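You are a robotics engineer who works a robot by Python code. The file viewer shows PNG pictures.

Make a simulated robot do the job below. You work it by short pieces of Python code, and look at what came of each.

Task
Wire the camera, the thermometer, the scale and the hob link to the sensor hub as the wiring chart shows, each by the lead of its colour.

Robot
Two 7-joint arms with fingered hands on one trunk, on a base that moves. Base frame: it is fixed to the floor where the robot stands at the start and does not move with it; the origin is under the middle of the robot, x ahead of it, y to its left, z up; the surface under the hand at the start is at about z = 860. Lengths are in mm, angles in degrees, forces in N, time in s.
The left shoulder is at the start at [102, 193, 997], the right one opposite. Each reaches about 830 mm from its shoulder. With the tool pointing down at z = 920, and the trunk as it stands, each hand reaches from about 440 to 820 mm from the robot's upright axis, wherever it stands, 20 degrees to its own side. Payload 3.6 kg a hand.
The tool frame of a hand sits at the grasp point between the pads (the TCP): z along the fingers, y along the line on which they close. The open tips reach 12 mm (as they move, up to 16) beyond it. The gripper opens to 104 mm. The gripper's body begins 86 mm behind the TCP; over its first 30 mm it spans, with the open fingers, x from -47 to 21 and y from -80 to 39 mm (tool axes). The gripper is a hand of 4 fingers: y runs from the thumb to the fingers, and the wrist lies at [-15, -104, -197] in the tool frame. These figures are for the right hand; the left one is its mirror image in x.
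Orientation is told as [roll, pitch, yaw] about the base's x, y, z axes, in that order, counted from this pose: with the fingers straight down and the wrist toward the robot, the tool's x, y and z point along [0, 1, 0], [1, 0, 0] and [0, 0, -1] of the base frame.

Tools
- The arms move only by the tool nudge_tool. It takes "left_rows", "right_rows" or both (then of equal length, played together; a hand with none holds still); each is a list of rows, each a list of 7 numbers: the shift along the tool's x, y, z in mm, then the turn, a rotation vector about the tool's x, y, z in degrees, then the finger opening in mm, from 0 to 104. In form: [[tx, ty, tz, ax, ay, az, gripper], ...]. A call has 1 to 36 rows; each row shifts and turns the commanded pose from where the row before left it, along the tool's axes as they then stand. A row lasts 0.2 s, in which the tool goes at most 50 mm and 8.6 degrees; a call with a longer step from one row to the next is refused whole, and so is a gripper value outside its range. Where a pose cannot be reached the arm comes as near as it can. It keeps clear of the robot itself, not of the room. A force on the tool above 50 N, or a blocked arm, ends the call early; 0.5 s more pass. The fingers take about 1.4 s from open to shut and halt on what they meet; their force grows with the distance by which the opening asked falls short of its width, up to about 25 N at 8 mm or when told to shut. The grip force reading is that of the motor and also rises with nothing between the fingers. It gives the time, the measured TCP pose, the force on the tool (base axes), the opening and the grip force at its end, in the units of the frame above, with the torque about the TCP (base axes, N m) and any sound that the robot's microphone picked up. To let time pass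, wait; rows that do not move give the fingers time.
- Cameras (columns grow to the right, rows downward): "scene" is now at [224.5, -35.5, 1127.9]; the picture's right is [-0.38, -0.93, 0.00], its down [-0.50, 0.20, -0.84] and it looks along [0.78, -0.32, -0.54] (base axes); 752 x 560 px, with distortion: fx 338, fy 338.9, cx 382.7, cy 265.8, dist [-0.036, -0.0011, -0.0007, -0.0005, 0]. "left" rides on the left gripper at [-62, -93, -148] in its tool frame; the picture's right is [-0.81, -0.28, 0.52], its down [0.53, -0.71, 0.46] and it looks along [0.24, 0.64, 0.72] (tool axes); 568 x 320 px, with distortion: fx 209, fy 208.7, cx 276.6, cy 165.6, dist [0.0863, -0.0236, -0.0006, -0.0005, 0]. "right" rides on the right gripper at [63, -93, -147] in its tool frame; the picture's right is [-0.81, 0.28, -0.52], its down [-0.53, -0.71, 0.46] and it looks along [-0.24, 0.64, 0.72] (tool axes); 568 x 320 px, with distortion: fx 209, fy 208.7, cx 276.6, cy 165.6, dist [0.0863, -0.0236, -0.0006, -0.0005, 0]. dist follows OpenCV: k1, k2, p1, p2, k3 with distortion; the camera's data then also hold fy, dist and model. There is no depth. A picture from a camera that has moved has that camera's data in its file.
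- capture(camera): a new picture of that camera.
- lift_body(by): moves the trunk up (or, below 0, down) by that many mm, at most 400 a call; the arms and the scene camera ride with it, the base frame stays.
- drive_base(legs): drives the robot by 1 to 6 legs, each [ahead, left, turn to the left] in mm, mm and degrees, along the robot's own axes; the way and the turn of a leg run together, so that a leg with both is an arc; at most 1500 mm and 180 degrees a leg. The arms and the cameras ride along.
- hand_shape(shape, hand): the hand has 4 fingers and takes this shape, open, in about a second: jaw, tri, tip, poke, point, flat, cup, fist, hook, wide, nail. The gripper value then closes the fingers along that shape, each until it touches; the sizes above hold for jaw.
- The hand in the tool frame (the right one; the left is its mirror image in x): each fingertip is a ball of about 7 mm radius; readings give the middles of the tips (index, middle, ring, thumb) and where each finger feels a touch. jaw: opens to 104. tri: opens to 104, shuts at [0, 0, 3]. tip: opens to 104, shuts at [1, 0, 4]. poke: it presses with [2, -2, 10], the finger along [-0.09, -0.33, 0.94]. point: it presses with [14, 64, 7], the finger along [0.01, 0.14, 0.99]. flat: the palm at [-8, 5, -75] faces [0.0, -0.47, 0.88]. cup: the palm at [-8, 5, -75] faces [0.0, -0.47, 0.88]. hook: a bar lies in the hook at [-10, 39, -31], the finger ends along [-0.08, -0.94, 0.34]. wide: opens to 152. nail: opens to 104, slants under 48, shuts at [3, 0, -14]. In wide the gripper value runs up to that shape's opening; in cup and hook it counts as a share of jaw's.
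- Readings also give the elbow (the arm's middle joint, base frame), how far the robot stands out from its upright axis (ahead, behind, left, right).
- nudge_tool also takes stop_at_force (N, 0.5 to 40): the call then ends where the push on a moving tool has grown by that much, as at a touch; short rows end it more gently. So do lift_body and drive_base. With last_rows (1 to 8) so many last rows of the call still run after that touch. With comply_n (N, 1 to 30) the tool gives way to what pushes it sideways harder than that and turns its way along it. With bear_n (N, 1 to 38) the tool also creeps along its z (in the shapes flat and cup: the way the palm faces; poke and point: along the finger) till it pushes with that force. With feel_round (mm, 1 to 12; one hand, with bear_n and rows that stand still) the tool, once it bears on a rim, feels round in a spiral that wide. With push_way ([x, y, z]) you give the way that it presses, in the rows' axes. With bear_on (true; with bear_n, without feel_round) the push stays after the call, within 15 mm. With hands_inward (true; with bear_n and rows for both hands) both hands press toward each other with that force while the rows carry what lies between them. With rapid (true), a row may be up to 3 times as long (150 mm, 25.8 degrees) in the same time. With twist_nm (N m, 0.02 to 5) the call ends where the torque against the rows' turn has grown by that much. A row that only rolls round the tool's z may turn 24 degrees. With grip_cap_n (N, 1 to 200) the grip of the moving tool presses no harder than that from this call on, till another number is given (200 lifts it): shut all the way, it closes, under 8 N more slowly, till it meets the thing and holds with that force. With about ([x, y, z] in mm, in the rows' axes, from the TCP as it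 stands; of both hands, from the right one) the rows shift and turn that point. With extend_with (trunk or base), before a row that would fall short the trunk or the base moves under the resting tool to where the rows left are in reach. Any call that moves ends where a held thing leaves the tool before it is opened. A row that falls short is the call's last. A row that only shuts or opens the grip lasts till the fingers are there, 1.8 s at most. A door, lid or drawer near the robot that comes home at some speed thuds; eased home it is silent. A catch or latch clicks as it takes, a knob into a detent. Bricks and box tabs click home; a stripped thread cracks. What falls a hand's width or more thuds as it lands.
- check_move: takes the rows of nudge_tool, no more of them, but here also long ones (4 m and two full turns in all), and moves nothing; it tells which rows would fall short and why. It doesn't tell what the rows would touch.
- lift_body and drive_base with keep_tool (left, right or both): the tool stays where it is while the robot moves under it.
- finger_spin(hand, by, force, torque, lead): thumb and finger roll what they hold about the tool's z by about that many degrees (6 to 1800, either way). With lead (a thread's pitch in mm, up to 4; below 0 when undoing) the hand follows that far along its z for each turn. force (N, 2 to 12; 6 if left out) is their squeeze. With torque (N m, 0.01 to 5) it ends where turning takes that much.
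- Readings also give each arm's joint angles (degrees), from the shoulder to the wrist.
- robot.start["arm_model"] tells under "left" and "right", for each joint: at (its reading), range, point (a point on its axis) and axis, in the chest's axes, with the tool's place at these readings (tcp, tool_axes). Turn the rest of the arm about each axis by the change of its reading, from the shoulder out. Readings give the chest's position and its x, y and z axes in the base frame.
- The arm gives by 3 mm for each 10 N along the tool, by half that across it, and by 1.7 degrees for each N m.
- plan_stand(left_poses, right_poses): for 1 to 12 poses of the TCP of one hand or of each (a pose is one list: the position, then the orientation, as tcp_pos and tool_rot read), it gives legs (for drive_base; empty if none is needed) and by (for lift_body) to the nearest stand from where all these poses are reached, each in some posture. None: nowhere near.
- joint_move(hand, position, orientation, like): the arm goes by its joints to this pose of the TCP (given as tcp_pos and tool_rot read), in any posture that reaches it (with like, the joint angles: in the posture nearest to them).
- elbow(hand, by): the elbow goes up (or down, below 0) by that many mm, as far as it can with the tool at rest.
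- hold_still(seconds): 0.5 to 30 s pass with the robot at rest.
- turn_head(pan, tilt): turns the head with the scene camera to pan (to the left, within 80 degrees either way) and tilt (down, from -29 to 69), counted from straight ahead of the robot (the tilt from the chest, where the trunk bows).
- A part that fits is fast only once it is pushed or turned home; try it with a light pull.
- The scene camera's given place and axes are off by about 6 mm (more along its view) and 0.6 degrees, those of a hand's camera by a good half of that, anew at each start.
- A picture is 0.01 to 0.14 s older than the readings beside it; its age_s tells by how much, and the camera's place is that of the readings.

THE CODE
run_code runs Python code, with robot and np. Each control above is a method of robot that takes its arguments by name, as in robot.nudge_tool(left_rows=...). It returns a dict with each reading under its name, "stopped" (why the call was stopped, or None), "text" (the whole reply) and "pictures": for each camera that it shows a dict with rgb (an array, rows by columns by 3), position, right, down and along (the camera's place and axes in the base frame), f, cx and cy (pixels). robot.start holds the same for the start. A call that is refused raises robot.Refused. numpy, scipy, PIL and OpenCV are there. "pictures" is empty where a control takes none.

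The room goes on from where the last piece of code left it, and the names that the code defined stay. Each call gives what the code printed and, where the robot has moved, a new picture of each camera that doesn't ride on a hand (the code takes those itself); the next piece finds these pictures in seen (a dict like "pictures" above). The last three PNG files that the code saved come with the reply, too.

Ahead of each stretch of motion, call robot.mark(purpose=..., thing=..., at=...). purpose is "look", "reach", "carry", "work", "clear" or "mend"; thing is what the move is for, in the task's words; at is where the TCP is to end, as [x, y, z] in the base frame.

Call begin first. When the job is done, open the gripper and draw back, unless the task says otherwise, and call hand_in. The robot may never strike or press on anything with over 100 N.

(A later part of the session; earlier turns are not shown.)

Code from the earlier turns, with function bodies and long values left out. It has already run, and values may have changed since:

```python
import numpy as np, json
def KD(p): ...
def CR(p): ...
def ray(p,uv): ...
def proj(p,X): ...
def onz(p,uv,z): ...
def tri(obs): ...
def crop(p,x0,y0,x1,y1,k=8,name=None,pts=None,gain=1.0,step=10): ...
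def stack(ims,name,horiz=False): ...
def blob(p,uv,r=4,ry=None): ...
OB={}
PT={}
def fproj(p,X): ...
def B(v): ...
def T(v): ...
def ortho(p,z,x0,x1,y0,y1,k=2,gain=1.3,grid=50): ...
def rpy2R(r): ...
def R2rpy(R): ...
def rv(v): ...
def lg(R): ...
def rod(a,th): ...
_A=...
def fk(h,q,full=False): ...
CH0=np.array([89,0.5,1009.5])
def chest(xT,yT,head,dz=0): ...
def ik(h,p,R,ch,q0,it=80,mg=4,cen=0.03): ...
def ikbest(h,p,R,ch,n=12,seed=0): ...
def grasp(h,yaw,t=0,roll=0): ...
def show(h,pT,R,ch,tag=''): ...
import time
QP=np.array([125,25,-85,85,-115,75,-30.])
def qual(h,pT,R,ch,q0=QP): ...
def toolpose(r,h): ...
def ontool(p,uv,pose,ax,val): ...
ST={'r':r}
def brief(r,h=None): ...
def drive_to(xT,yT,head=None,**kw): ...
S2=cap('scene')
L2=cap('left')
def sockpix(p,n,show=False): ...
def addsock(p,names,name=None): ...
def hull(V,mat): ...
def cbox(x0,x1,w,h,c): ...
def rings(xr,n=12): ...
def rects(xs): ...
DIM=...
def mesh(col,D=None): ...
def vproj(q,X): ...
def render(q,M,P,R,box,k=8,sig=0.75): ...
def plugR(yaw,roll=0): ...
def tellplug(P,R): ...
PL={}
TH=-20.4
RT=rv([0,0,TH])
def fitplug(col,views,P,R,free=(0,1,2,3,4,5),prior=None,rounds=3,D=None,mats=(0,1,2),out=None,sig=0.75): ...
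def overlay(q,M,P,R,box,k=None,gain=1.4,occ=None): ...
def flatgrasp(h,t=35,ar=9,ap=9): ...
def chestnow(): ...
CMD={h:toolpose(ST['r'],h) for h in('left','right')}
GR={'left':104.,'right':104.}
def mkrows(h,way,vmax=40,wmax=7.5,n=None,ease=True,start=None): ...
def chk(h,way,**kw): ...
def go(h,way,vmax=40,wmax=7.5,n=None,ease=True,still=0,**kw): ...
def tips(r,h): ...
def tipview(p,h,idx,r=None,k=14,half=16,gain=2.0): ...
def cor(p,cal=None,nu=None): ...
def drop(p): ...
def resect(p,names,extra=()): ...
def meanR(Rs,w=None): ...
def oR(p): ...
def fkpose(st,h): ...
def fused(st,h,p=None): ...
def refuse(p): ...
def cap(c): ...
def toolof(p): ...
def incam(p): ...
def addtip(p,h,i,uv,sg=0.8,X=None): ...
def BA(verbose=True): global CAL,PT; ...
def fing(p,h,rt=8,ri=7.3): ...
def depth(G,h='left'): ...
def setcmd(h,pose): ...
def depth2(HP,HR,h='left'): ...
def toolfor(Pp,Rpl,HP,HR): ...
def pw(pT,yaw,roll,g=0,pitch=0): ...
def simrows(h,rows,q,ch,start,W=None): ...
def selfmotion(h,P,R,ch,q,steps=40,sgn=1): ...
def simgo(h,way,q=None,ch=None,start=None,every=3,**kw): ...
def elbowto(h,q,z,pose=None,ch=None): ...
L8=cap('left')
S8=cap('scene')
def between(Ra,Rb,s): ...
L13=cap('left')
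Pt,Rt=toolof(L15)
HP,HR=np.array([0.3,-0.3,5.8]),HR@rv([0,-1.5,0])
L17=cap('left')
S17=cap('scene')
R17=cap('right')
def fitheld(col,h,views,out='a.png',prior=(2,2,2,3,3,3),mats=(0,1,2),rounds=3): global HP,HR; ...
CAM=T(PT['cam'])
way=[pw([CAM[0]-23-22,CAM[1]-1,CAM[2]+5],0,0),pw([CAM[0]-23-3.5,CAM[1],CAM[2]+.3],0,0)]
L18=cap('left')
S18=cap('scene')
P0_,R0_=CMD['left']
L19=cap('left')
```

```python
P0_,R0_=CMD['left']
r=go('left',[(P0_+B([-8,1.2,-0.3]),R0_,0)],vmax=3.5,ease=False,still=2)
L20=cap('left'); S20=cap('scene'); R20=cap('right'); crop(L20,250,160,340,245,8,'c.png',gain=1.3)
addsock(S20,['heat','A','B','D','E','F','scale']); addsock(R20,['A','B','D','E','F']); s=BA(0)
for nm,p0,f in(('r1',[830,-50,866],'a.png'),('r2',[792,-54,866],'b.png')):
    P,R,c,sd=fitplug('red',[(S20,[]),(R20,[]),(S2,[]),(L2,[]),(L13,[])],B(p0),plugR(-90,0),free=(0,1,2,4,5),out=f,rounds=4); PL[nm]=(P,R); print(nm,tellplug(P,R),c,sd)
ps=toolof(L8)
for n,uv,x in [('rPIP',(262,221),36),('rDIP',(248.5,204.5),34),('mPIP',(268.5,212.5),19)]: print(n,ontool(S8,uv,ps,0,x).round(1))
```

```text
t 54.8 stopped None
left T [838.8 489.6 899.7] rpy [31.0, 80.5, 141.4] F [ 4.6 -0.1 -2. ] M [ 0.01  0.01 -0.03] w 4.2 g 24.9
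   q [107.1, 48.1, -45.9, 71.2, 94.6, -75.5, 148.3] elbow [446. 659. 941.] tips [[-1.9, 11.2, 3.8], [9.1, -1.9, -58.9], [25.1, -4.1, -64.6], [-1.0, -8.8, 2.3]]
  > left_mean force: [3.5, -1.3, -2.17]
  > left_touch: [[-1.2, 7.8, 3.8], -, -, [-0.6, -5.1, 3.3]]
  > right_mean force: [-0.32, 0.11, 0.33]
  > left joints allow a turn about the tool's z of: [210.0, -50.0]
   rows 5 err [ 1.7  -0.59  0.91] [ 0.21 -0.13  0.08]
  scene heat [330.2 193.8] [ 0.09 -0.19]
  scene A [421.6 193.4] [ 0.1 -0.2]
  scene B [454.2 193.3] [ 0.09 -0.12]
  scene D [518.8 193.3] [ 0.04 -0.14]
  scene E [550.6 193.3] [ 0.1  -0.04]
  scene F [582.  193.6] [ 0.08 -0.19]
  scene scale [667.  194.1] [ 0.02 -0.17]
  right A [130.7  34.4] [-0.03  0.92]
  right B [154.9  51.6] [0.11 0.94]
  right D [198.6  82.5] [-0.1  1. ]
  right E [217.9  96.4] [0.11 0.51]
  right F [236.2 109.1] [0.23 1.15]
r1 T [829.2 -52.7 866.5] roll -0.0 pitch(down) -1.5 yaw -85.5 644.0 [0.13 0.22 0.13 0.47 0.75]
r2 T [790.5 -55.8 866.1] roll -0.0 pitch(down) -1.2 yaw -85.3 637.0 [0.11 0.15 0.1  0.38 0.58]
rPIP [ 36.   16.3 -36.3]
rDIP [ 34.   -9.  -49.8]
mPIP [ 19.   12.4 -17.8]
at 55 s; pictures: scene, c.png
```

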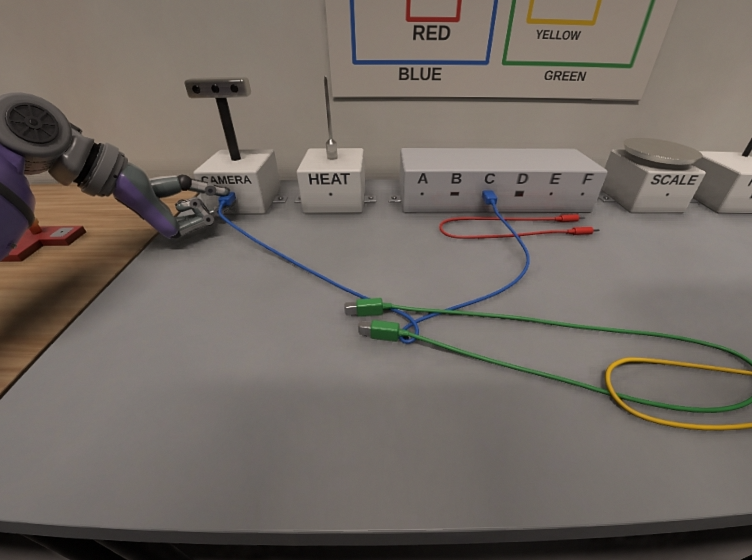

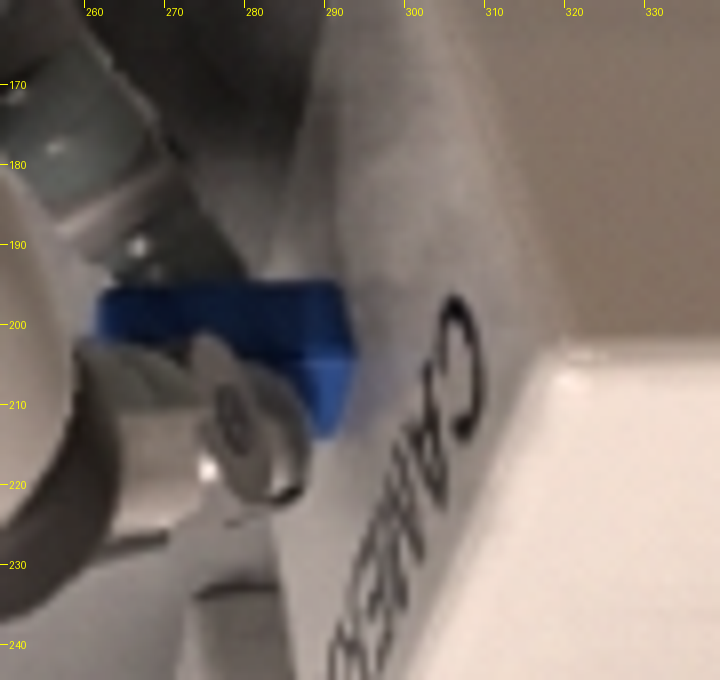

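```python
QN=np.array([125,20,-70,80,40,-95,140.])
def qual2(h,pT,R,ch,q0):
    q,ep,er,pts=ik(h,B(pT),R,ch,q0,it=70,mg=1); rg=_A[h]['rg']
    if ep>1 or er>.5: return '     -      '
    m=np.minimum(q-rg[:,0],rg[:,1]-q); return f'{m.min():3.0f}(j{m.argmin()+1})/{pts[3][2]:4.0f}'
for br,q0 in(('neg',QN),('pos',QP)):
  for tag,x,R in [('pickfar t0',792,grasp('left',-90,0)),('pick t0',500,grasp('left',-93,0)),('ins t0 r0',836,grasp('left',0,0,0)),('ins t0 r20',836,grasp('left',0,0,20)),('ins t15 r30',836,grasp('left',0,15,30))]:
    print(br,tag); z=860 if 'pick' in tag else 884
    print('   y:',' '.join(f'{y:12d}' for y in range(-200,401,100)))
    for d in (125,180,230) if x>600 else (0,60,125):
        print(f'{d:5d}',' '.join(qual2('left',[x,y,z],R,chest(d,0,TH),q0) for y in range(-200,401,100)))
```

```text
neg pickfar t0
   y:         -200         -100            0          100          200          300          400
  125      -        22(j2)/1011  31(j6)/1003  33(j6)/ 992  36(j6)/ 980  40(j6)/ 974  43(j6)/ 972
  180   7(j2)/1020  27(j2)/1024  28(j6)/1016  30(j6)/1000  33(j6)/ 984  38(j6)/ 976  43(j6)/ 975
  230  11(j2)/1035  24(j6)/1040  25(j6)/1029  27(j6)/1008  26(j4)/ 988  30(j4)/ 979  41(j4)/ 983
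neg pick t0
   y:         -200         -100            0          100          200          300          400
    0  13(j2)/1052  22(j6)/1054  22(j6)/1042  14(j4)/1015  12(j4)/ 989  18(j4)/ 988  30(j4)/1007
   60  12(j2)/1060  16(j6)/1061  11(j4)/1048   2(j4)/1023      -         6(j4)/1011  19(j4)/1041
  125   8(j2)/1065  10(j6)/1070   1(j4)/1060      -            -            -        10(j4)/1053
neg ins t0 r0
   y:         -200         -100            0          100          200          300          400
  125      -            -            -            -            -         7(j6)/1028      -      
  180      -            -            -         1(j6)/1070   1(j6)/1067   1(j6)/1049   1(j6)/1009
  230      -            -         1(j6)/1089   2(j6)/1102   1(j6)/1092   2(j6)/1075   1(j6)/1037
neg ins t0 r20
   y:         -200         -100            0          100          200          300          400
  125      -            -            -            -         8(j6)/1046      -            -      
  180      -            -         1(j6)/1042   1(j6)/1040   1(j6)/1032   2(j6)/1026   7(j6)/1025
  230      -         1(j6)/1050   1(j6)/1053   1(j6)/1049   1(j6)/1042   1(j6)/1028   2(j6)/1015
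neg ins t15 r30
   y:         -200         -100            0          100          200          300          400
  125      -            -        13(j6)/1025  12(j6)/1014  15(j6)/1017  18(j6)/1019  21(j6)/1026
  180      -        11(j6)/1029   8(j6)/1012   8(j6)/1005  11(j6)/1008  14(j6)/1011  17(j6)/1011
  230      -         8(j7)/1042   9(j7)/1038  11(j6)/1028  10(j6)/1011  12(j6)/1005  15(j6)/1003
pos pickfar t0
   y:         -200         -100            0          100          200          300          400
  125      -        23(j2)/1050  33(j1)/1044  35(j1)/1031  38(j1)/1017  25(j7)/1005   6(j7)/ 997
  180   7(j2)/1054  27(j2)/1058  32(j1)/1048  35(j6)/1029  38(j4)/1010  30(j7)/ 998  12(j7)/ 991
  230  11(j2)/1065  29(j1)/1067  29(j6)/1054  28(j4)/1029  26(j4)/1005  30(j4)/ 994  15(j7)/ 990
pos pick t0
   y:         -200         -100            0          100          200          300          400
    0  13(j2)/1077  27(j6)/1078  22(j4)/1060  14(j4)/1028  12(j4)/ 999  18(j4)/ 993  14(j7)/1007
   60  12(j2)/1091  23(j6)/1094  11(j4)/1073   2(j4)/1035      -         6(j4)/1011  14(j7)/1046
  125   8(j2)/1118  18(j4)/1113   1(j4)/1083      -            -            -        10(j7)/1056
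pos ins t0 r0
   y:         -200         -100            0          100          200          300          400
  125      -            -            -            -            -        13(j6)/1050      -      
  180      -            -            -         1(j6)/1070   1(j6)/1067   4(j6)/1059  10(j6)/1053
  230      -            -         1(j6)/1089   1(j6)/1098   2(j6)/1093   1(j6)/1072   2(j6)/1043
pos ins t0 r20
   y:         -200         -100            0          100          200          300          400
  125      -            -            -            -        12(j6)/1055      -            -      
  180      -            -         6(j6)/1060   7(j6)/1064   7(j6)/1059   9(j6)/1052  13(j6)/1050
  230      -         4(j6)/1060   5(j6)/1069   5(j6)/1065   4(j6)/1053   4(j6)/1042   7(j6)/1037
pos ins t15 r30
   y:         -200         -100            0          100          200          300          400
  125      -            -        22(j6)/1059  23(j6)/1059  23(j6)/1052  24(j6)/1045  26(j6)/1043
  180      -        15(j2)/1064  21(j6)/1069  20(j6)/1060  19(j6)/1046  20(j6)/1035  22(j6)/1030
  230      -        19(j6)/1075  19(j6)/1072  17(j6)/1057  16(j6)/1038  16(j6)/1024  18(j6)/1017
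at 55 s; pictures: none, as the robot has not moved
```

```python
def chest(xT,yT,head,dz=0):
    Rz=rv([0,0,head]); return B([xT,yT,0])+Rz@(CH0+[-0.36*dz,0,dz]),Rz@rv([0,38.07-0.053*dz,0])
def marg(h,pT,R,ch,q0):
    q,ep,er,pts=ik(h,B(pT),R,ch,q0,it=50,mg=1); rg=_A[h]['rg']
    if ep>1 or er>.5: return -1,0,q
    m=np.minimum(q-rg[:,0],rg[:,1]-q); return m.min(),pts[3][2],q
t0=time.time()
Rins=grasp('left',0,8,20)
for dz in(0,80,160):
  for hd in(0,-20):
    print('dz',dz,'heading',hd,'   y_rel',list(range(-100,401,100)))
    for d in(140,180,220):
        print('  ',d,[ '%3.0f/%4.0f'%marg('left',[836,y,884],Rins,chest(d,0,TH+hd,dz),QN)[:2] for y in range(-100,401,100)])
print(time.time()-t0)
```

```text
dz 0 heading 0    y_rel [-100, 0, 100, 200, 300, 400]
   140 [' -1/   0', '  8/1047', '  4/1023', '  5/1019', '  9/1021', ' 15/1027']
   180 [' -1/   0', '  3/1035', '  2/1028', '  3/1020', '  5/1012', ' 10/1014']
   220 ['  2/1039', '  1/1039', '  1/1033', '  1/1021', '  3/1011', '  7/1007']
dz 0 heading -20    y_rel [-100, 0, 100, 200, 300, 400]
   140 ['  1/1033', '  1/1032', '  1/1024', '  1/1009', '  3/ 998', '  9/1001']
   180 ['  1/1044', '  1/1041', '  1/1032', '  1/1018', '  1/ 996', '  6/ 998']
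   220 ['  1/1051', '  1/1049', '  1/1039', '  1/1024', '  1/1002', '  7/1003']
dz 80 heading 0    y_rel [-100, 0, 100, 200, 300, 400]
   140 [' -1/   0', ' -1/   0', ' 16/1075', ' 17/1072', ' 21/1074', '  9/1090']
   180 [' -1/   0', ' 11/1070', '  9/1059', ' 12/1065', ' 17/1070', ' 23/1073']
   220 ['  4/1072', '  4/1054', '  7/1060', '  9/1057', ' 14/1066', ' 20/1069']
dz 80 heading -20    y_rel [-100, 0, 100, 200, 300, 400]
   140 ['  8/1065', '  3/1041', '  6/1049', ' 11/1058', ' 16/1063', ' 22/1067']
   180 ['  3/1055', '  4/1056', '  5/1051', '  8/1055', ' 14/1062', ' 20/1066']
   220 ['  5/1070', '  6/1073', '  5/1062', '  7/1054', ' 13/1063', ' 20/1072']
dz 160 heading 0    y_rel [-100, 0, 100, 200, 300, 400]
   140 [' -1/   0', ' -1/   0', ' -1/   0', ' -1/   0', ' -1/   0', ' -1/   0']
   180 [' -1/   0', ' -1/   0', ' 21/1110', ' 24/1112', ' 27/1112', ' 29/1116']
   220 [' -1/   0', ' 15/1100', ' 14/1092', ' 19/1106', ' 25/1115', ' 29/1113']
dz 160 heading -20    y_rel [-100, 0, 100, 200, 300, 400]
   140 [' -1/   0', ' 17/1102', ' 18/1103', ' 23/1113', ' 27/1115', ' 33/1116']
   180 [' 14/1101', ' 11/1087', ' 14/1095', ' 20/1111', ' 26/1119', ' 31/1121']
   220 ['  8/1084', '  8/1084', ' 12/1096', ' 18/1109', ' 25/1123', ' 31/1130']
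2.9556524753570557
at 55 s; pictures: none, as the robot has not moved
```

```python
setcmd('left',fused(r,'left',L20)); P0_,R0_=CMD['left']; P0_=P0_+B([-1.5,0,0]); setcmd('left',(P0_,R0_))
Rn=grasp('left',-85.3,8,0)
Pend=B([720,430,975]); Rend=between(R0_,Rn,0.45)
robot.mark(purpose='clear',thing='blue plug in the camera',at=Pend.tolist())
rows=[[0,0,0,0,0,0,16]]; GR['left']=16
r2,end,_=mkrows('left',[(P0_+B([0,5,1]),R0_,16),(P0_+B([-8,24,3]),R0_,16)],vmax=12,ease=False)
r3,end,g=mkrows('left',[(P0_+B([-35,35,45]),between(R0_,Rn,0.06),20),(Pend,Rend,26)],start=end)
o=simrows('left',r2+r3,np.array(r['left_joint angles']),chestnow(),CMD['left']); print([int(a[3][3][2]) for a in o],o[-1][0].round(),o[-1][1:3])
r=robot.nudge_tool(left_rows=rows+r2+r3); CMD['left']=end; GR['left']=g; brief(r,'left')
ch=chest(190,0,TH,120); q=np.array(r['left_joint angles'])
x,Rx=fk('left',q); st=(ch[0]+ch[1]@x,ch[1]@Rx); print('after',T(st[0]))
Pg=B([790.5,-54,854])
q=simgo('left',[(B([770,0,940]),between(st[1],Rn,.8)),(Pg+[0,0,30],Rn),(Pg,Rn)],q,ch,st,every=0)
Ri=grasp('left',0,8,20)
q=simgo('left',[(Pg+[0,0,30],Rn),(B([710,-160,1080]),grasp('left',-85,20,0))],q,ch,(Pg,Rn),every=0)
q=simgo('left',[(B([740,50,1020]),grasp('left',-35,8,15)),(B([800,181,895]),Ri),(B([838,181,882]),Ri)],q,ch,(B([710,-160,1080]),grasp('left',-85,20,0)),every=0)
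```

```text
[939, 940, 940, 950, 959, 963, 967, 971, 975, 978, 981, 983, 986, 988] [120.  52. -49.  96.  88. -96. 117.] (np.float64(1.7053025658242404e-13), np.float64(1.211145872868215e-14))
t 59.7 stopped None
left T [720.2 430.5 976.4] rpy [-37.5, 44.6, 30.1] F [ 0.6 -0.2 -0.6] M [0.06 0.02 0.  ] w 24.3 g 0.0
   q [119.6, 51.3, -48.3, 95.5, 87.3, -96.3, 117.4] elbow [441. 674. 988.] tips [[-0.2, 18.4, 3.8], [8.1, -2.8, -47.3], [25.0, -6.9, -54.4], [-0.3, -20.5, 3.6]]
  > left joints allow a turn about the tool's z of: [190.0, -80.0]
after [ 745.07  183.07 1148.78]
  min elbow z 1051 max err 0.0 0.0 min margin 19.6 end [108.  14. -85.  84.  42. -75.  81.]
  min elbow z 1061 max err 0.0 0.0 min margin 22.2 end [126.   3. -69.  89.  57. -93.  92.]
  min elbow z 1083 max err 0.0 0.0 min margin 1.5 end [114.  24. -78.  62.  62. -99. 128.]
at 60 s; pictures: scene
```

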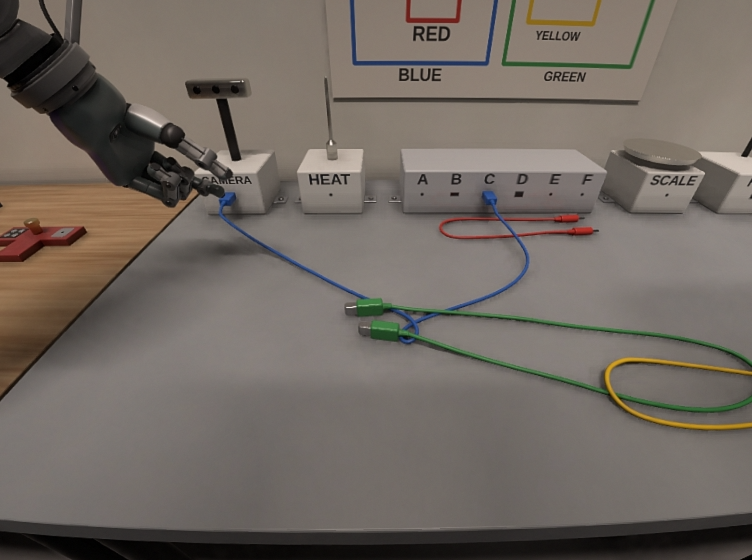

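```python
robot.mark(purpose='reach',thing='red lead',at=Pg.tolist())
r=robot.lift_body(by=120); ST['r']=r; print(r['chest position'],r['chest axes'],r['head pan, tilt'],r['stopped'])
r=drive_to(190,0)
r=robot.turn_head(pan=5,tilt=50); ST['r']=r
r=robot.hand_shape(shape='nail',hand='left'); GR['left']=104; brief(r); print(r['head pan, tilt'],r['stands out'])
S21=cap('scene'); L21=cap('left'); R21=cap('right'); print(T(S21['position']),S21['along'])
stack([crop(L21,0,0,568,320,2,step=50,gain=1.3),crop(R21,0,0,568,320,2,step=50,gain=1.5)],'a.png')
```

```text
[263.3, 170.9, 1123.5] [[0.7942, -0.2998, -0.5286], [0.3532, 0.9356, 0.0001], [0.4945, -0.1867, 0.8489]] [0.0, 36.0] None
base T [192.2  -3.2   0. ] -20.3 stopped None
t 66.8 stopped None
left T [ 783.3  180.9 1096.5] rpy [-37.5, 44.6, 30.4] F [ 1.  -0.4  0.3] M [-0.01 -0.    0.  ] w 96.8 g 0.2
   q [105.8, 39.4, -30.2, 89.1, 74.1, -108.6, 112.1] elbow [ 519.  379. 1069.] tips [[0.1, 57.1, 2.3], [8.8, -2.2, -46.4], [25.0, -6.9, -54.4], [-0.3, -58.3, 2.0]]
right T [ 589.2 -416.4 1245.2] rpy [0.0, 0.3, -20.2] F [-0.8 -0.6  0.7] M [0.02 0.04 0.04] w 103.5 g 0.1
   q [43.4, 114.2, 29.9, 92.1, 111.9, -91.4, 13.8] elbow [ 264. -473. 1256.] tips [[5.9, 57.6, 2.6], [-10.8, 58.7, 3.8], [-27.8, 58.8, 0.3], [0.1, -60.0, 1.5]]
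[4.9, 50.0] [629.0, 275.0, 456.0, 540.0]
[ 379.59    4.92 1220.6 ] [ 0.62 -0.17 -0.77]
at 67 s; pictures: scene, a.png
```

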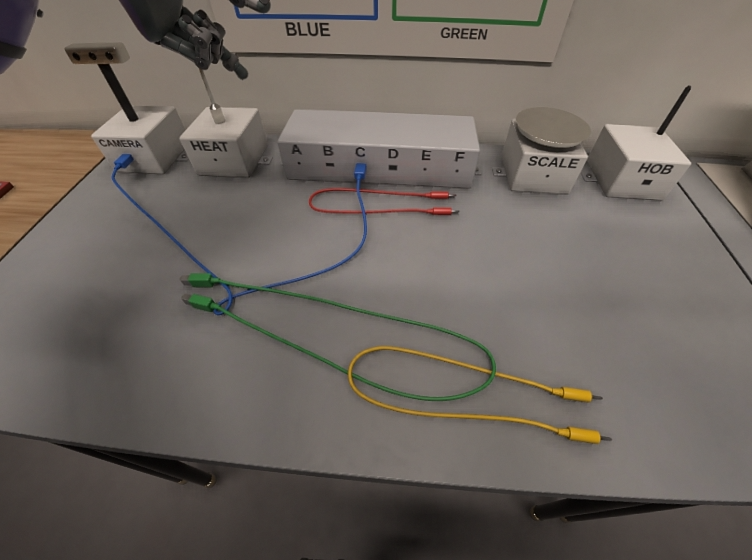

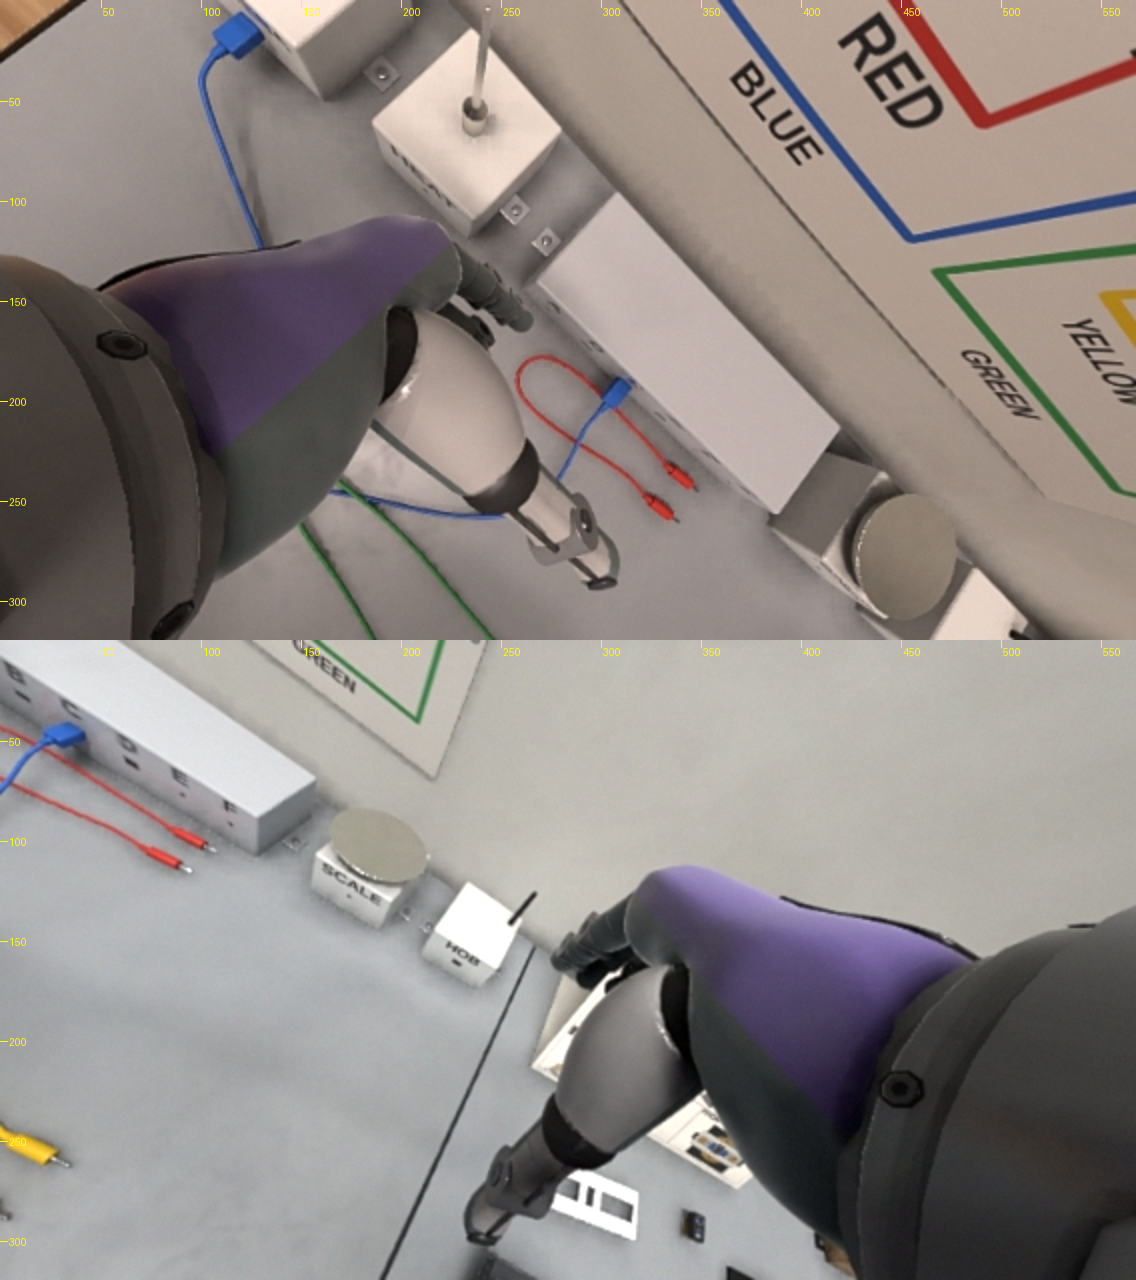

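```python
print('feet',[T(onz(cor(S21),uv,10)).round() for uv in[(210,482),(537,515)]],'base front',[T(onz(cor(S21),(325,557),z)).round() for z in(100,300,450)])
addsock(S21,['heat','A','B','D','E','F','scale','hob']); addsock(R21,['D','E','F','scale','hob']); s=BA(0)
P,R,c,sd=fitplug('red',[(S21,[]),(R21,[]),(L21,[]),(S2,[]),(R20,[])],*PL['r2'],free=(0,1,2,5),rounds=2,out='c.png'); PL['r2']=(P,R); print(tellplug(P,R),c,sd)
setcmd('left',fused(r,'left',L21)); P0_,R0_=CMD['left']
Rn=grasp('left',-86,8,0); midn=np.array([-3,0,-14.])
Pc=B([790.5,-55.8,867])+B([0,3,0]); Pg=Pc-Rn@midn
way=[(B([775,10,975]),between(R0_,Rn,.8),40),(Pg+[0,0,30],Rn,24)]
simgo('left',way,every=0); rr=chk('left',way+[(Pg,Rn,24)])
if 'every row' in rr['text']:
    r=go('left',way)
    L22=cap('left'); S22=cap('scene'); R22=cap('right')
    crop(L22,200,130,360,270,7,'a.png',gain=1.4,pts=vproj(cor(L22),tips(r,'left')))
    crop(R22,20,40,140,140,9,'b.png',gain=1.3)
```

```text
feet [array([474., 544.,  10.]), array([ 472., -445.,   10.])] base front [array([334., 146., 100.]), array([342., 120., 300.]), array([349., 101., 450.])]
  scene heat [215.  159.3] [ 0.13 -0.2 ]
  scene A [298.6 162.7] [ 0.11 -0.13]
  scene B [329.4 164.2] [ 0.21 -0.25]
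  scene D [392.4 167.2] [ 0.07 -0.22]
  scene E [424.4 168.8] [-0.04 -0.24]
  scene F [456.5 170.5] [ 0.12 -0.3 ]
  scene scale [547.  175.6] [-0.07 -0.3 ]
  scene hob [646.5 181.8] [-0.1  -0.28]
  right D [65.2 61.2] [1.62 0.45]
  right E [90.7 77. ] [1.54 0.16]
  right F [114.8  91.7] [1.15 0.47]
  right scale [174.  127.7] [0.63 1.35]
  right hob [227.8 160.9] [0.82 1.07]
T [790.8 -55.8 865.9] roll -0.0 pitch(down) -1.2 yaw -85.8 528.5 [0.12 0.12 0.11 0.3 ]
  min elbow z 1019 max err 0.0 0.0 min margin 6.4 end [102.  14. -71.  91.  37. -86.  75.]
15 rows: every row is in reach
left fingertips at the last pose, as now bent (base frame): [[779.0, -341.0, 850.0], [724.0, -308.0, 898.0], [725.0, -291.0, 903.0], [666.0, -307.0, 850.0]]
t 70.5 stopped None
left T [791.6 -51.7 882.2] rpy [-7.7, -0.1, -16.7] F [0.6 0.7 0.4] M [-0.02  0.02 -0.02] w 24.0 g 0.0
   q [106.9, 15.2, -77.2, 90.1, 41.2, -82.3, 78.2] elbow [ 568.  247. 1040.] tips [[-3.4, 16.9, -14.3], [9.2, -3.8, -47.9], [25.4, -8.0, -56.1], [-1.7, -20.1, -14.6]]
  > left joints allow a turn about the tool's z of: [120.0, -80.0]
   rows 14 err [ 1.15  0.06 -0.52] [ 0.31 -0.08 -0.3 ]
at 70 s; pictures: scene, a.png, b.png
```

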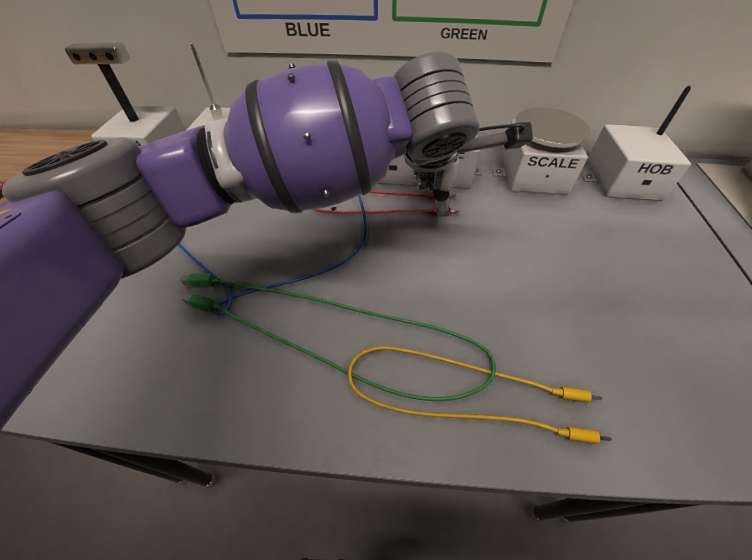

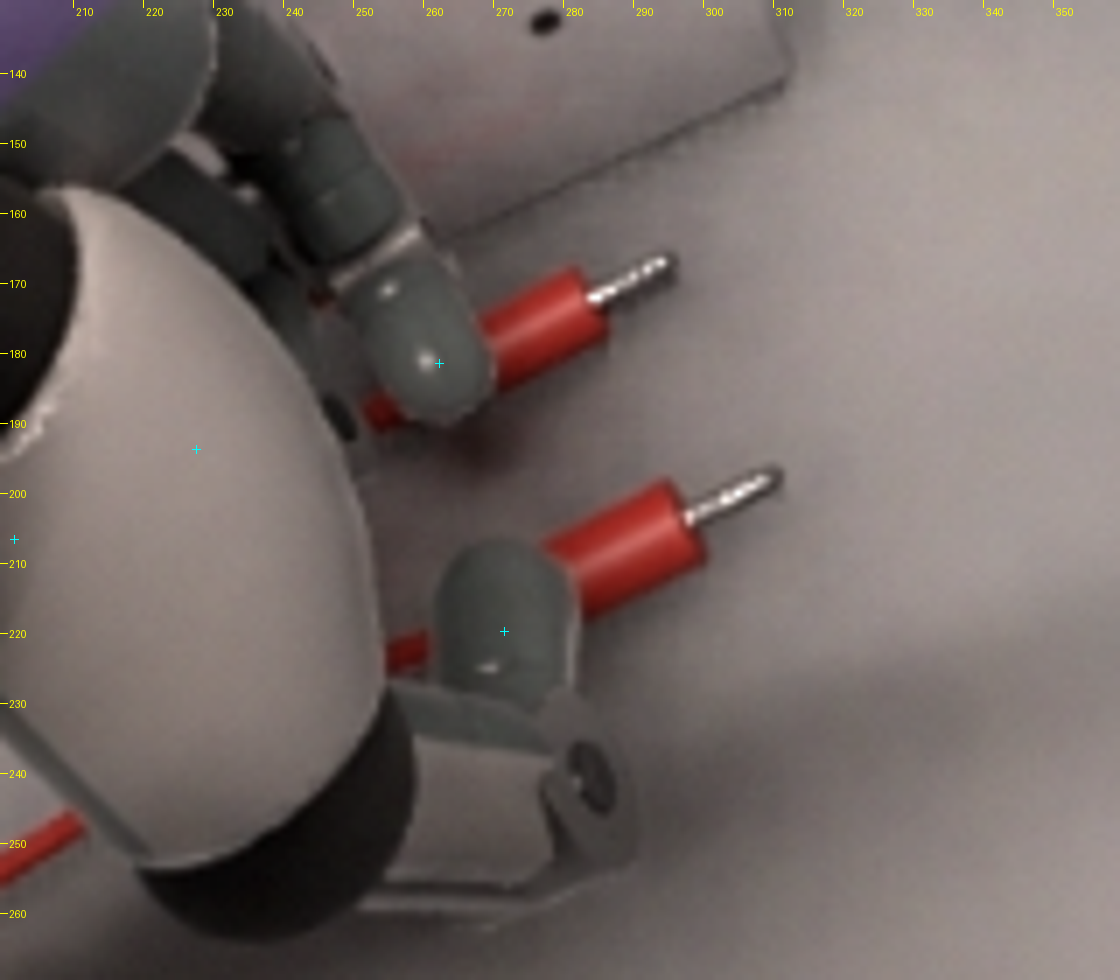

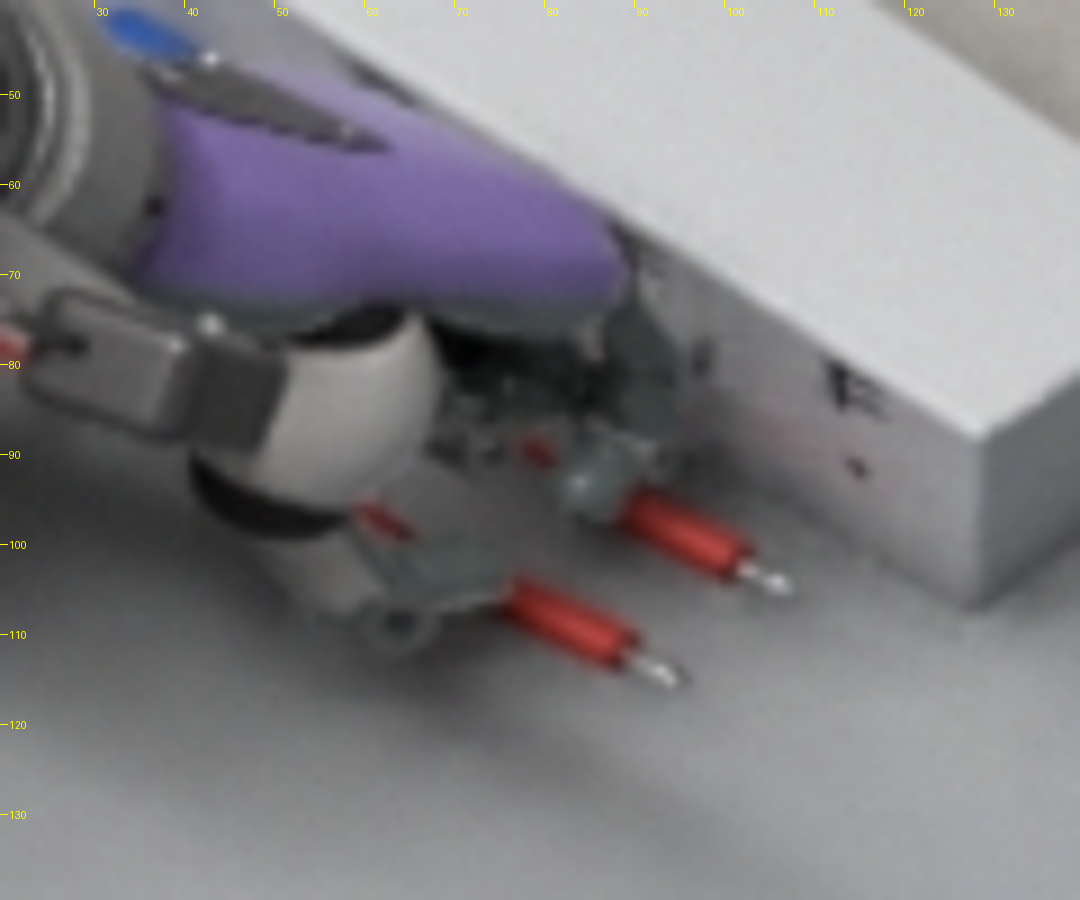

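```python
addsock(L22,['F','scale','hob']); s=BA(0)
def fingn(p,h):
    P,R=toolof(p) if p['cam']==h else fused(p['st'],h); t=np.array(p['st'][h+'_fingertips']); sg=1 if h=='right' else -1
    return [(P+R@t[0],P+R@(t[0]+[0,15,-9]),7),(P+R@t[3],P+R@(t[3]+[0,-20,-10]),8),(P+R@(t[3]+[0,-20,-10]),P+R@(t[3]+[0,-25,-40]),10),(P+R@(t[0]+[0,15,-9]),P+R@(t[0]+[0,28,-33]),8)]
P,R,c,sd=fitplug('red',[(L22,fingn(L22,'left'))],*PL['r2'],free=(0,1,5),out='a.png'); print('r2',tellplug(P,R),c,sd)
P1,R1,c,sd=fitplug('red',[(L22,fingn(L22,'left'))],B([829.3,-52.7,866]),plugR(-85.5),free=(0,1,5),out='b.png'); print('r1',tellplug(P1,R1),c,sd)
Pt,Rt=toolof(L22); print('tool-cmd',T(Pt-CMD['left'][0])); print((np.array(r['left_fingertips'])@Rt.T+Pt)@RT)
ps=(Pt,Rt)
for n,uv,x in [('iDIP',(93,90.5),-11),('tIP',(64,108.7),-13)]: print(n,ontool(R22,uv,ps,0,x).round(1))
print('tIP L',ontool(L22,(283.7,240.7),ps,0,-13).round(1))
```

```text
left F [277.5 132.8] [-0.16  0.75]
  left scale [434.3  52.1] [-0.29  0.64]
code12:14: RuntimeWarning: invalid value encountered in divide
  c=np.array([(m*Y).sum(),(m*Z).sum()])/m.sum()
  left hob [nan nan] [nan nan]
code12:21: RuntimeWarning: invalid value encountered in divide
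  ims.append(Image.fromarray(np.clip(im*200/im.max(),0,255).astype(np.uint8)).convert('RGB'))
code12:21: RuntimeWarning: invalid value encountered in cast
  ims.append(Image.fromarray(np.clip(im*200/im.max(),0,255).astype(np.uint8)).convert('RGB'))
Traceback (most recent call last):
  File "code57", line 2, in <module>
    addsock(L22,['F','scale','hob']); s=BA(0)
                                        ~~^^^
  File "code25", line 68, in BA
    s=least_squares(res,x0,jac,loss='soft_l1',f_scale=2.0,x_scale='jac'); x=s.x
ValueError: Residuals are not finite in the initial point.
at 70 s; pictures: none, as the robot has not moved
```

```python
OB['hob']=[o for o in OB['hob'] if o[0] is not L22]
def addsock(p,names,tol=2.5):
    out=[]
    for n in names:
        u=vproj(cor(p),PT[n])[0]; H_,W_=p['rgb'].shape[:2]
        if not(8<u[0]<W_-8 and 8<u[1]<H_-8): continue
        uv,d,im=sockpix(p,n)
        if not np.all(np.isfinite(uv)) or np.linalg.norm(d)>tol: out.append(f'{n}: rejected {d}'); continue
        OB[n]=[o for o in OB[n] if o[0] is not p]+[(p,uv)]; out.append(f'{n} {d.round(1)}')
    print(p['cam'],'; '.join(out))
s=BA(0)
def fingn(p,h):
    P,R=toolof(p) if p['cam']==h else fused(p['st'],h); t=np.array(p['st'][h+'_fingertips']); sg=1 if h=='right' else -1
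    return [(P+R@t[0],P+R@(t[0]+[0,15,-9]),7),(P+R@t[3],P+R@(t[3]+[0,-20,-10]),8),(P+R@(t[3]+[0,-20,-10]),P+R@(t[3]+[0,-25,-40]),10),(P+R@(t[0]+[0,15,-9]),P+R@(t[0]+[0,28,-33]),8)]
P,R,c,sd=fitplug('red',[(L22,fingn(L22,'left'))],*PL['r2'],free=(0,1,5),out='a.png'); print('r2',tellplug(P,R),c,sd)
P1,R1,c,sd=fitplug('red',[(L22,fingn(L22,'left'))],B([829.3,-52.7,866]),plugR(-85.5),free=(0,1,5),out='b.png'); print('r1',tellplug(P1,R1),c,sd)
Pt,Rt=toolof(L22); print('tool-cmd',T(Pt-CMD['left'][0])); print((np.array(r['left_fingertips'])@Rt.T+Pt)@RT)
ps=(Pt,Rt)
for n,uv,x in [('iDIP',(93,90.5),-11),('tIP',(64,108.7),-13)]: print(n,ontool(R22,uv,ps,0,x).round(1))
print('tIP L',ontool(L22,(283.7,240.7),ps,0,-13).round(1))
```

```text
r2 T [790.6 -55.8 865.9] roll -0.0 pitch(down) -1.2 yaw -86.4 153.5 [0.14 0.12 0.58]
r1 T [829.9 -52.2 866. ] roll 0.0 pitch(down) 0.0 yaw -89.2 128.0 [0.21 0.17 0.61]
tool-cmd [ 1.43 -0.33 -0.83]
[[808.8  -52.43 896.54]
 [786.99 -36.76 928.09]
 [781.68 -19.9  934.  ]
 [771.76 -53.12 896.56]]
iDIP [-11.   29.5 -21.2]
tIP [-13.  -45.2 -26.1]
tIP L [-13.  -46.  -30.7]
at 70 s; pictures: a.png, b.png
```

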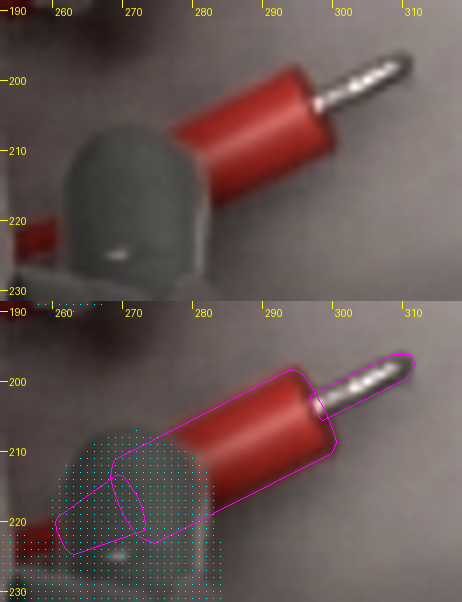

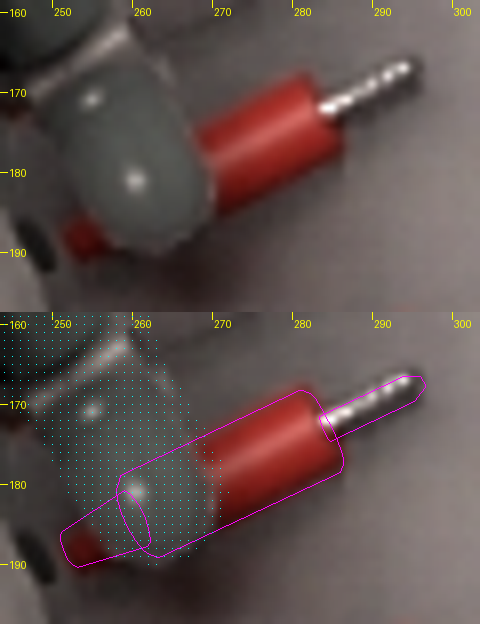

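```python
setcmd('left',toolof(L22)); midn=np.array([-2.6,-1.4,-14.3])
Pc=B([789.6,-52.6,870.5]); Pg=Pc-Rn@midn
r=go('left',[(Pg+[0,0,10],Rn,21),(Pg,Rn,21)],vmax=7,stop_at_force=4)
r=robot.nudge_tool(left_rows=[[0,0,0,0,0,0,21]]*4,bear_n=3); brief(r,'left')
L23=cap('left'); print('tips',(np.array(r['left_fingertips'])@L23['tool'][1].T+L23['tool'][0])@RT)
crop(L23,220,150,330,250,8,'a.png',gain=1.4)
```

```text
t 72.4 stopped stopped in row 5 (left hand): the force on the tool changed by as much as was asked; the commanded pose now lies on the row's line, as far along as the tool got
left T [789.6 -53.  860.3] rpy [-7.9, -0.1, -16.0] F [ 0.7 -0.2  0.7] M [-0.01 -0.01 -0.03] w 21.6 g 0.0
   q [104.5, 15.2, -78.1, 89.8, 38.7, -81.1, 79.3] elbow [ 567.  244. 1025.] tips [[-3.1, 17.5, -13.0], [9.0, -3.8, -47.2], [25.1, -7.0, -54.7], [-1.4, -19.0, -15.8]]
  > left joints allow a turn about the tool's z of: [120.0, -80.0]
  > stopped in row 5 (left hand): the force on the tool changed by as much as was asked; the commanded pose now lies on the row's line, as far along as the tool got
   rows 5 err [-1.36 -1.07  4.32] [ 0.11 -0.09  0.4 ]
t 73.3 stopped None
left T [789.8 -52.8 857.1] rpy [-7.8, -0.2, -16.1] F [ 0.  -0.4 -0.1] M [ 0.02 -0.02 -0.01] w 21.1 g 0.1
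   q [104.2, 15.3, -78.2, 89.8, 38.4, -80.9, 79.4] elbow [ 564.  247. 1025.] tips [[-3.1, 17.5, -13.0], [9.0, -3.8, -47.2], [25.1, -7.0, -54.7], [-1.4, -19.0, -15.8]]
  > left_mean force: [-0.3, 0.02, 0.83]
  > right_mean force: [-0.2, -0.06, 0.03]
  > left joints allow a turn about the tool's z of: [120.0, -80.0]
tips [[807.77 -51.47 870.35]
 [785.22 -36.48 902.54]
 [780.74 -19.8  907.78]
 [771.22 -52.16 872.82]]
at 73 s; pictures: scene, a.png
```

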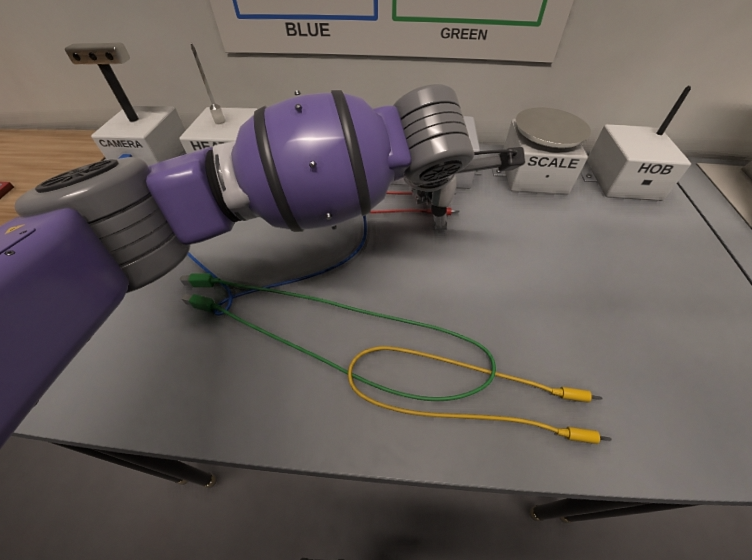

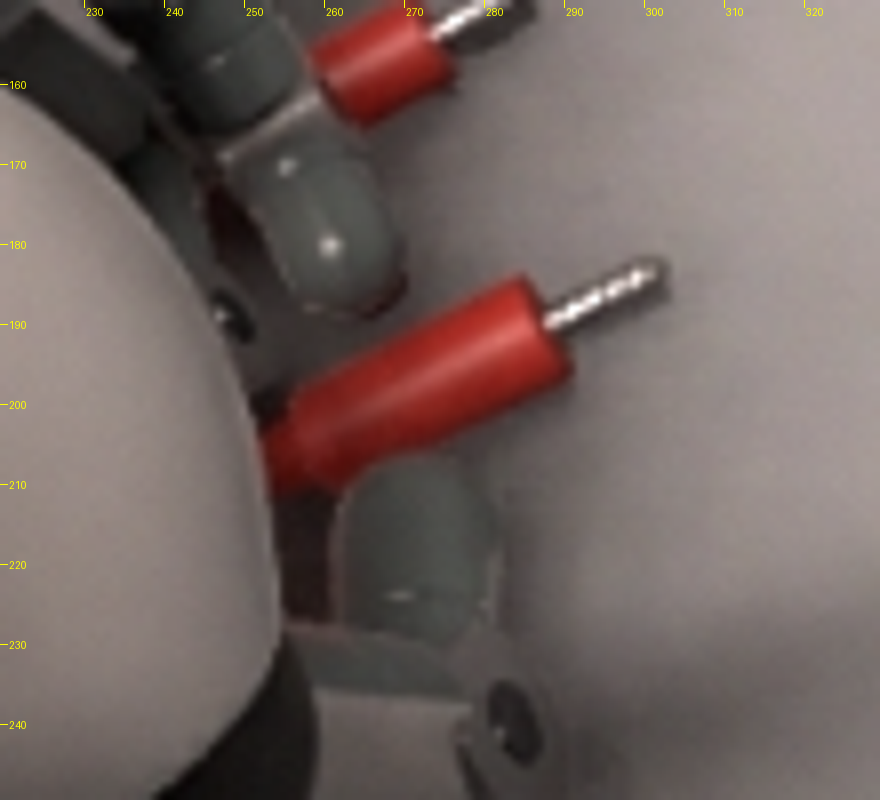

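```python
r=robot.nudge_tool(left_rows=[[0,0,0,0,0,0,21]]*7,bear_n=3); brief(r,'left')
L24=cap('left'); R24=cap('right'); print('tips',(np.array(r['left_fingertips'])@L24['tool'][1].T+L24['tool'][0])@RT)
crop(L24,220,140,330,250,8,'a.png',gain=1.4); crop(R24,20,60,140,140,9,'b.png',gain=1.3)
```

```text
t 75.1 stopped None
left T [789.4 -53.8 851.6] rpy [-7.8, -0.2, -16.0] F [-1.  -0.1  4.6] M [-0.    0.03  0.  ] w 21.5 g 0.0
   q [103.7, 15.1, -78.3, 89.5, 37.8, -80.4, 79.5] elbow [ 568.  246. 1020.] tips [[-2.9, 18.3, -14.1], [9.0, -3.8, -47.2], [25.1, -7.0, -54.7], [-1.4, -19.0, -15.8]]
  > left_mean force: [-0.16, 0.47, 1.47]
  > left_touch: [[-2.4, 16.5, -6.7], -, -, [2.4, -21.3, -7.9]]
  > right_mean force: [-0.02, 0.15, -0.16]
  > left joints allow a turn about the tool's z of: [120.0, -80.0]
tips [[808.23 -52.44 867.2 ]
 [784.87 -37.81 898.28]
 [780.39 -21.12 903.48]
 [770.9  -53.52 868.56]]
at 75 s; pictures: scene, a.png, b.png
```

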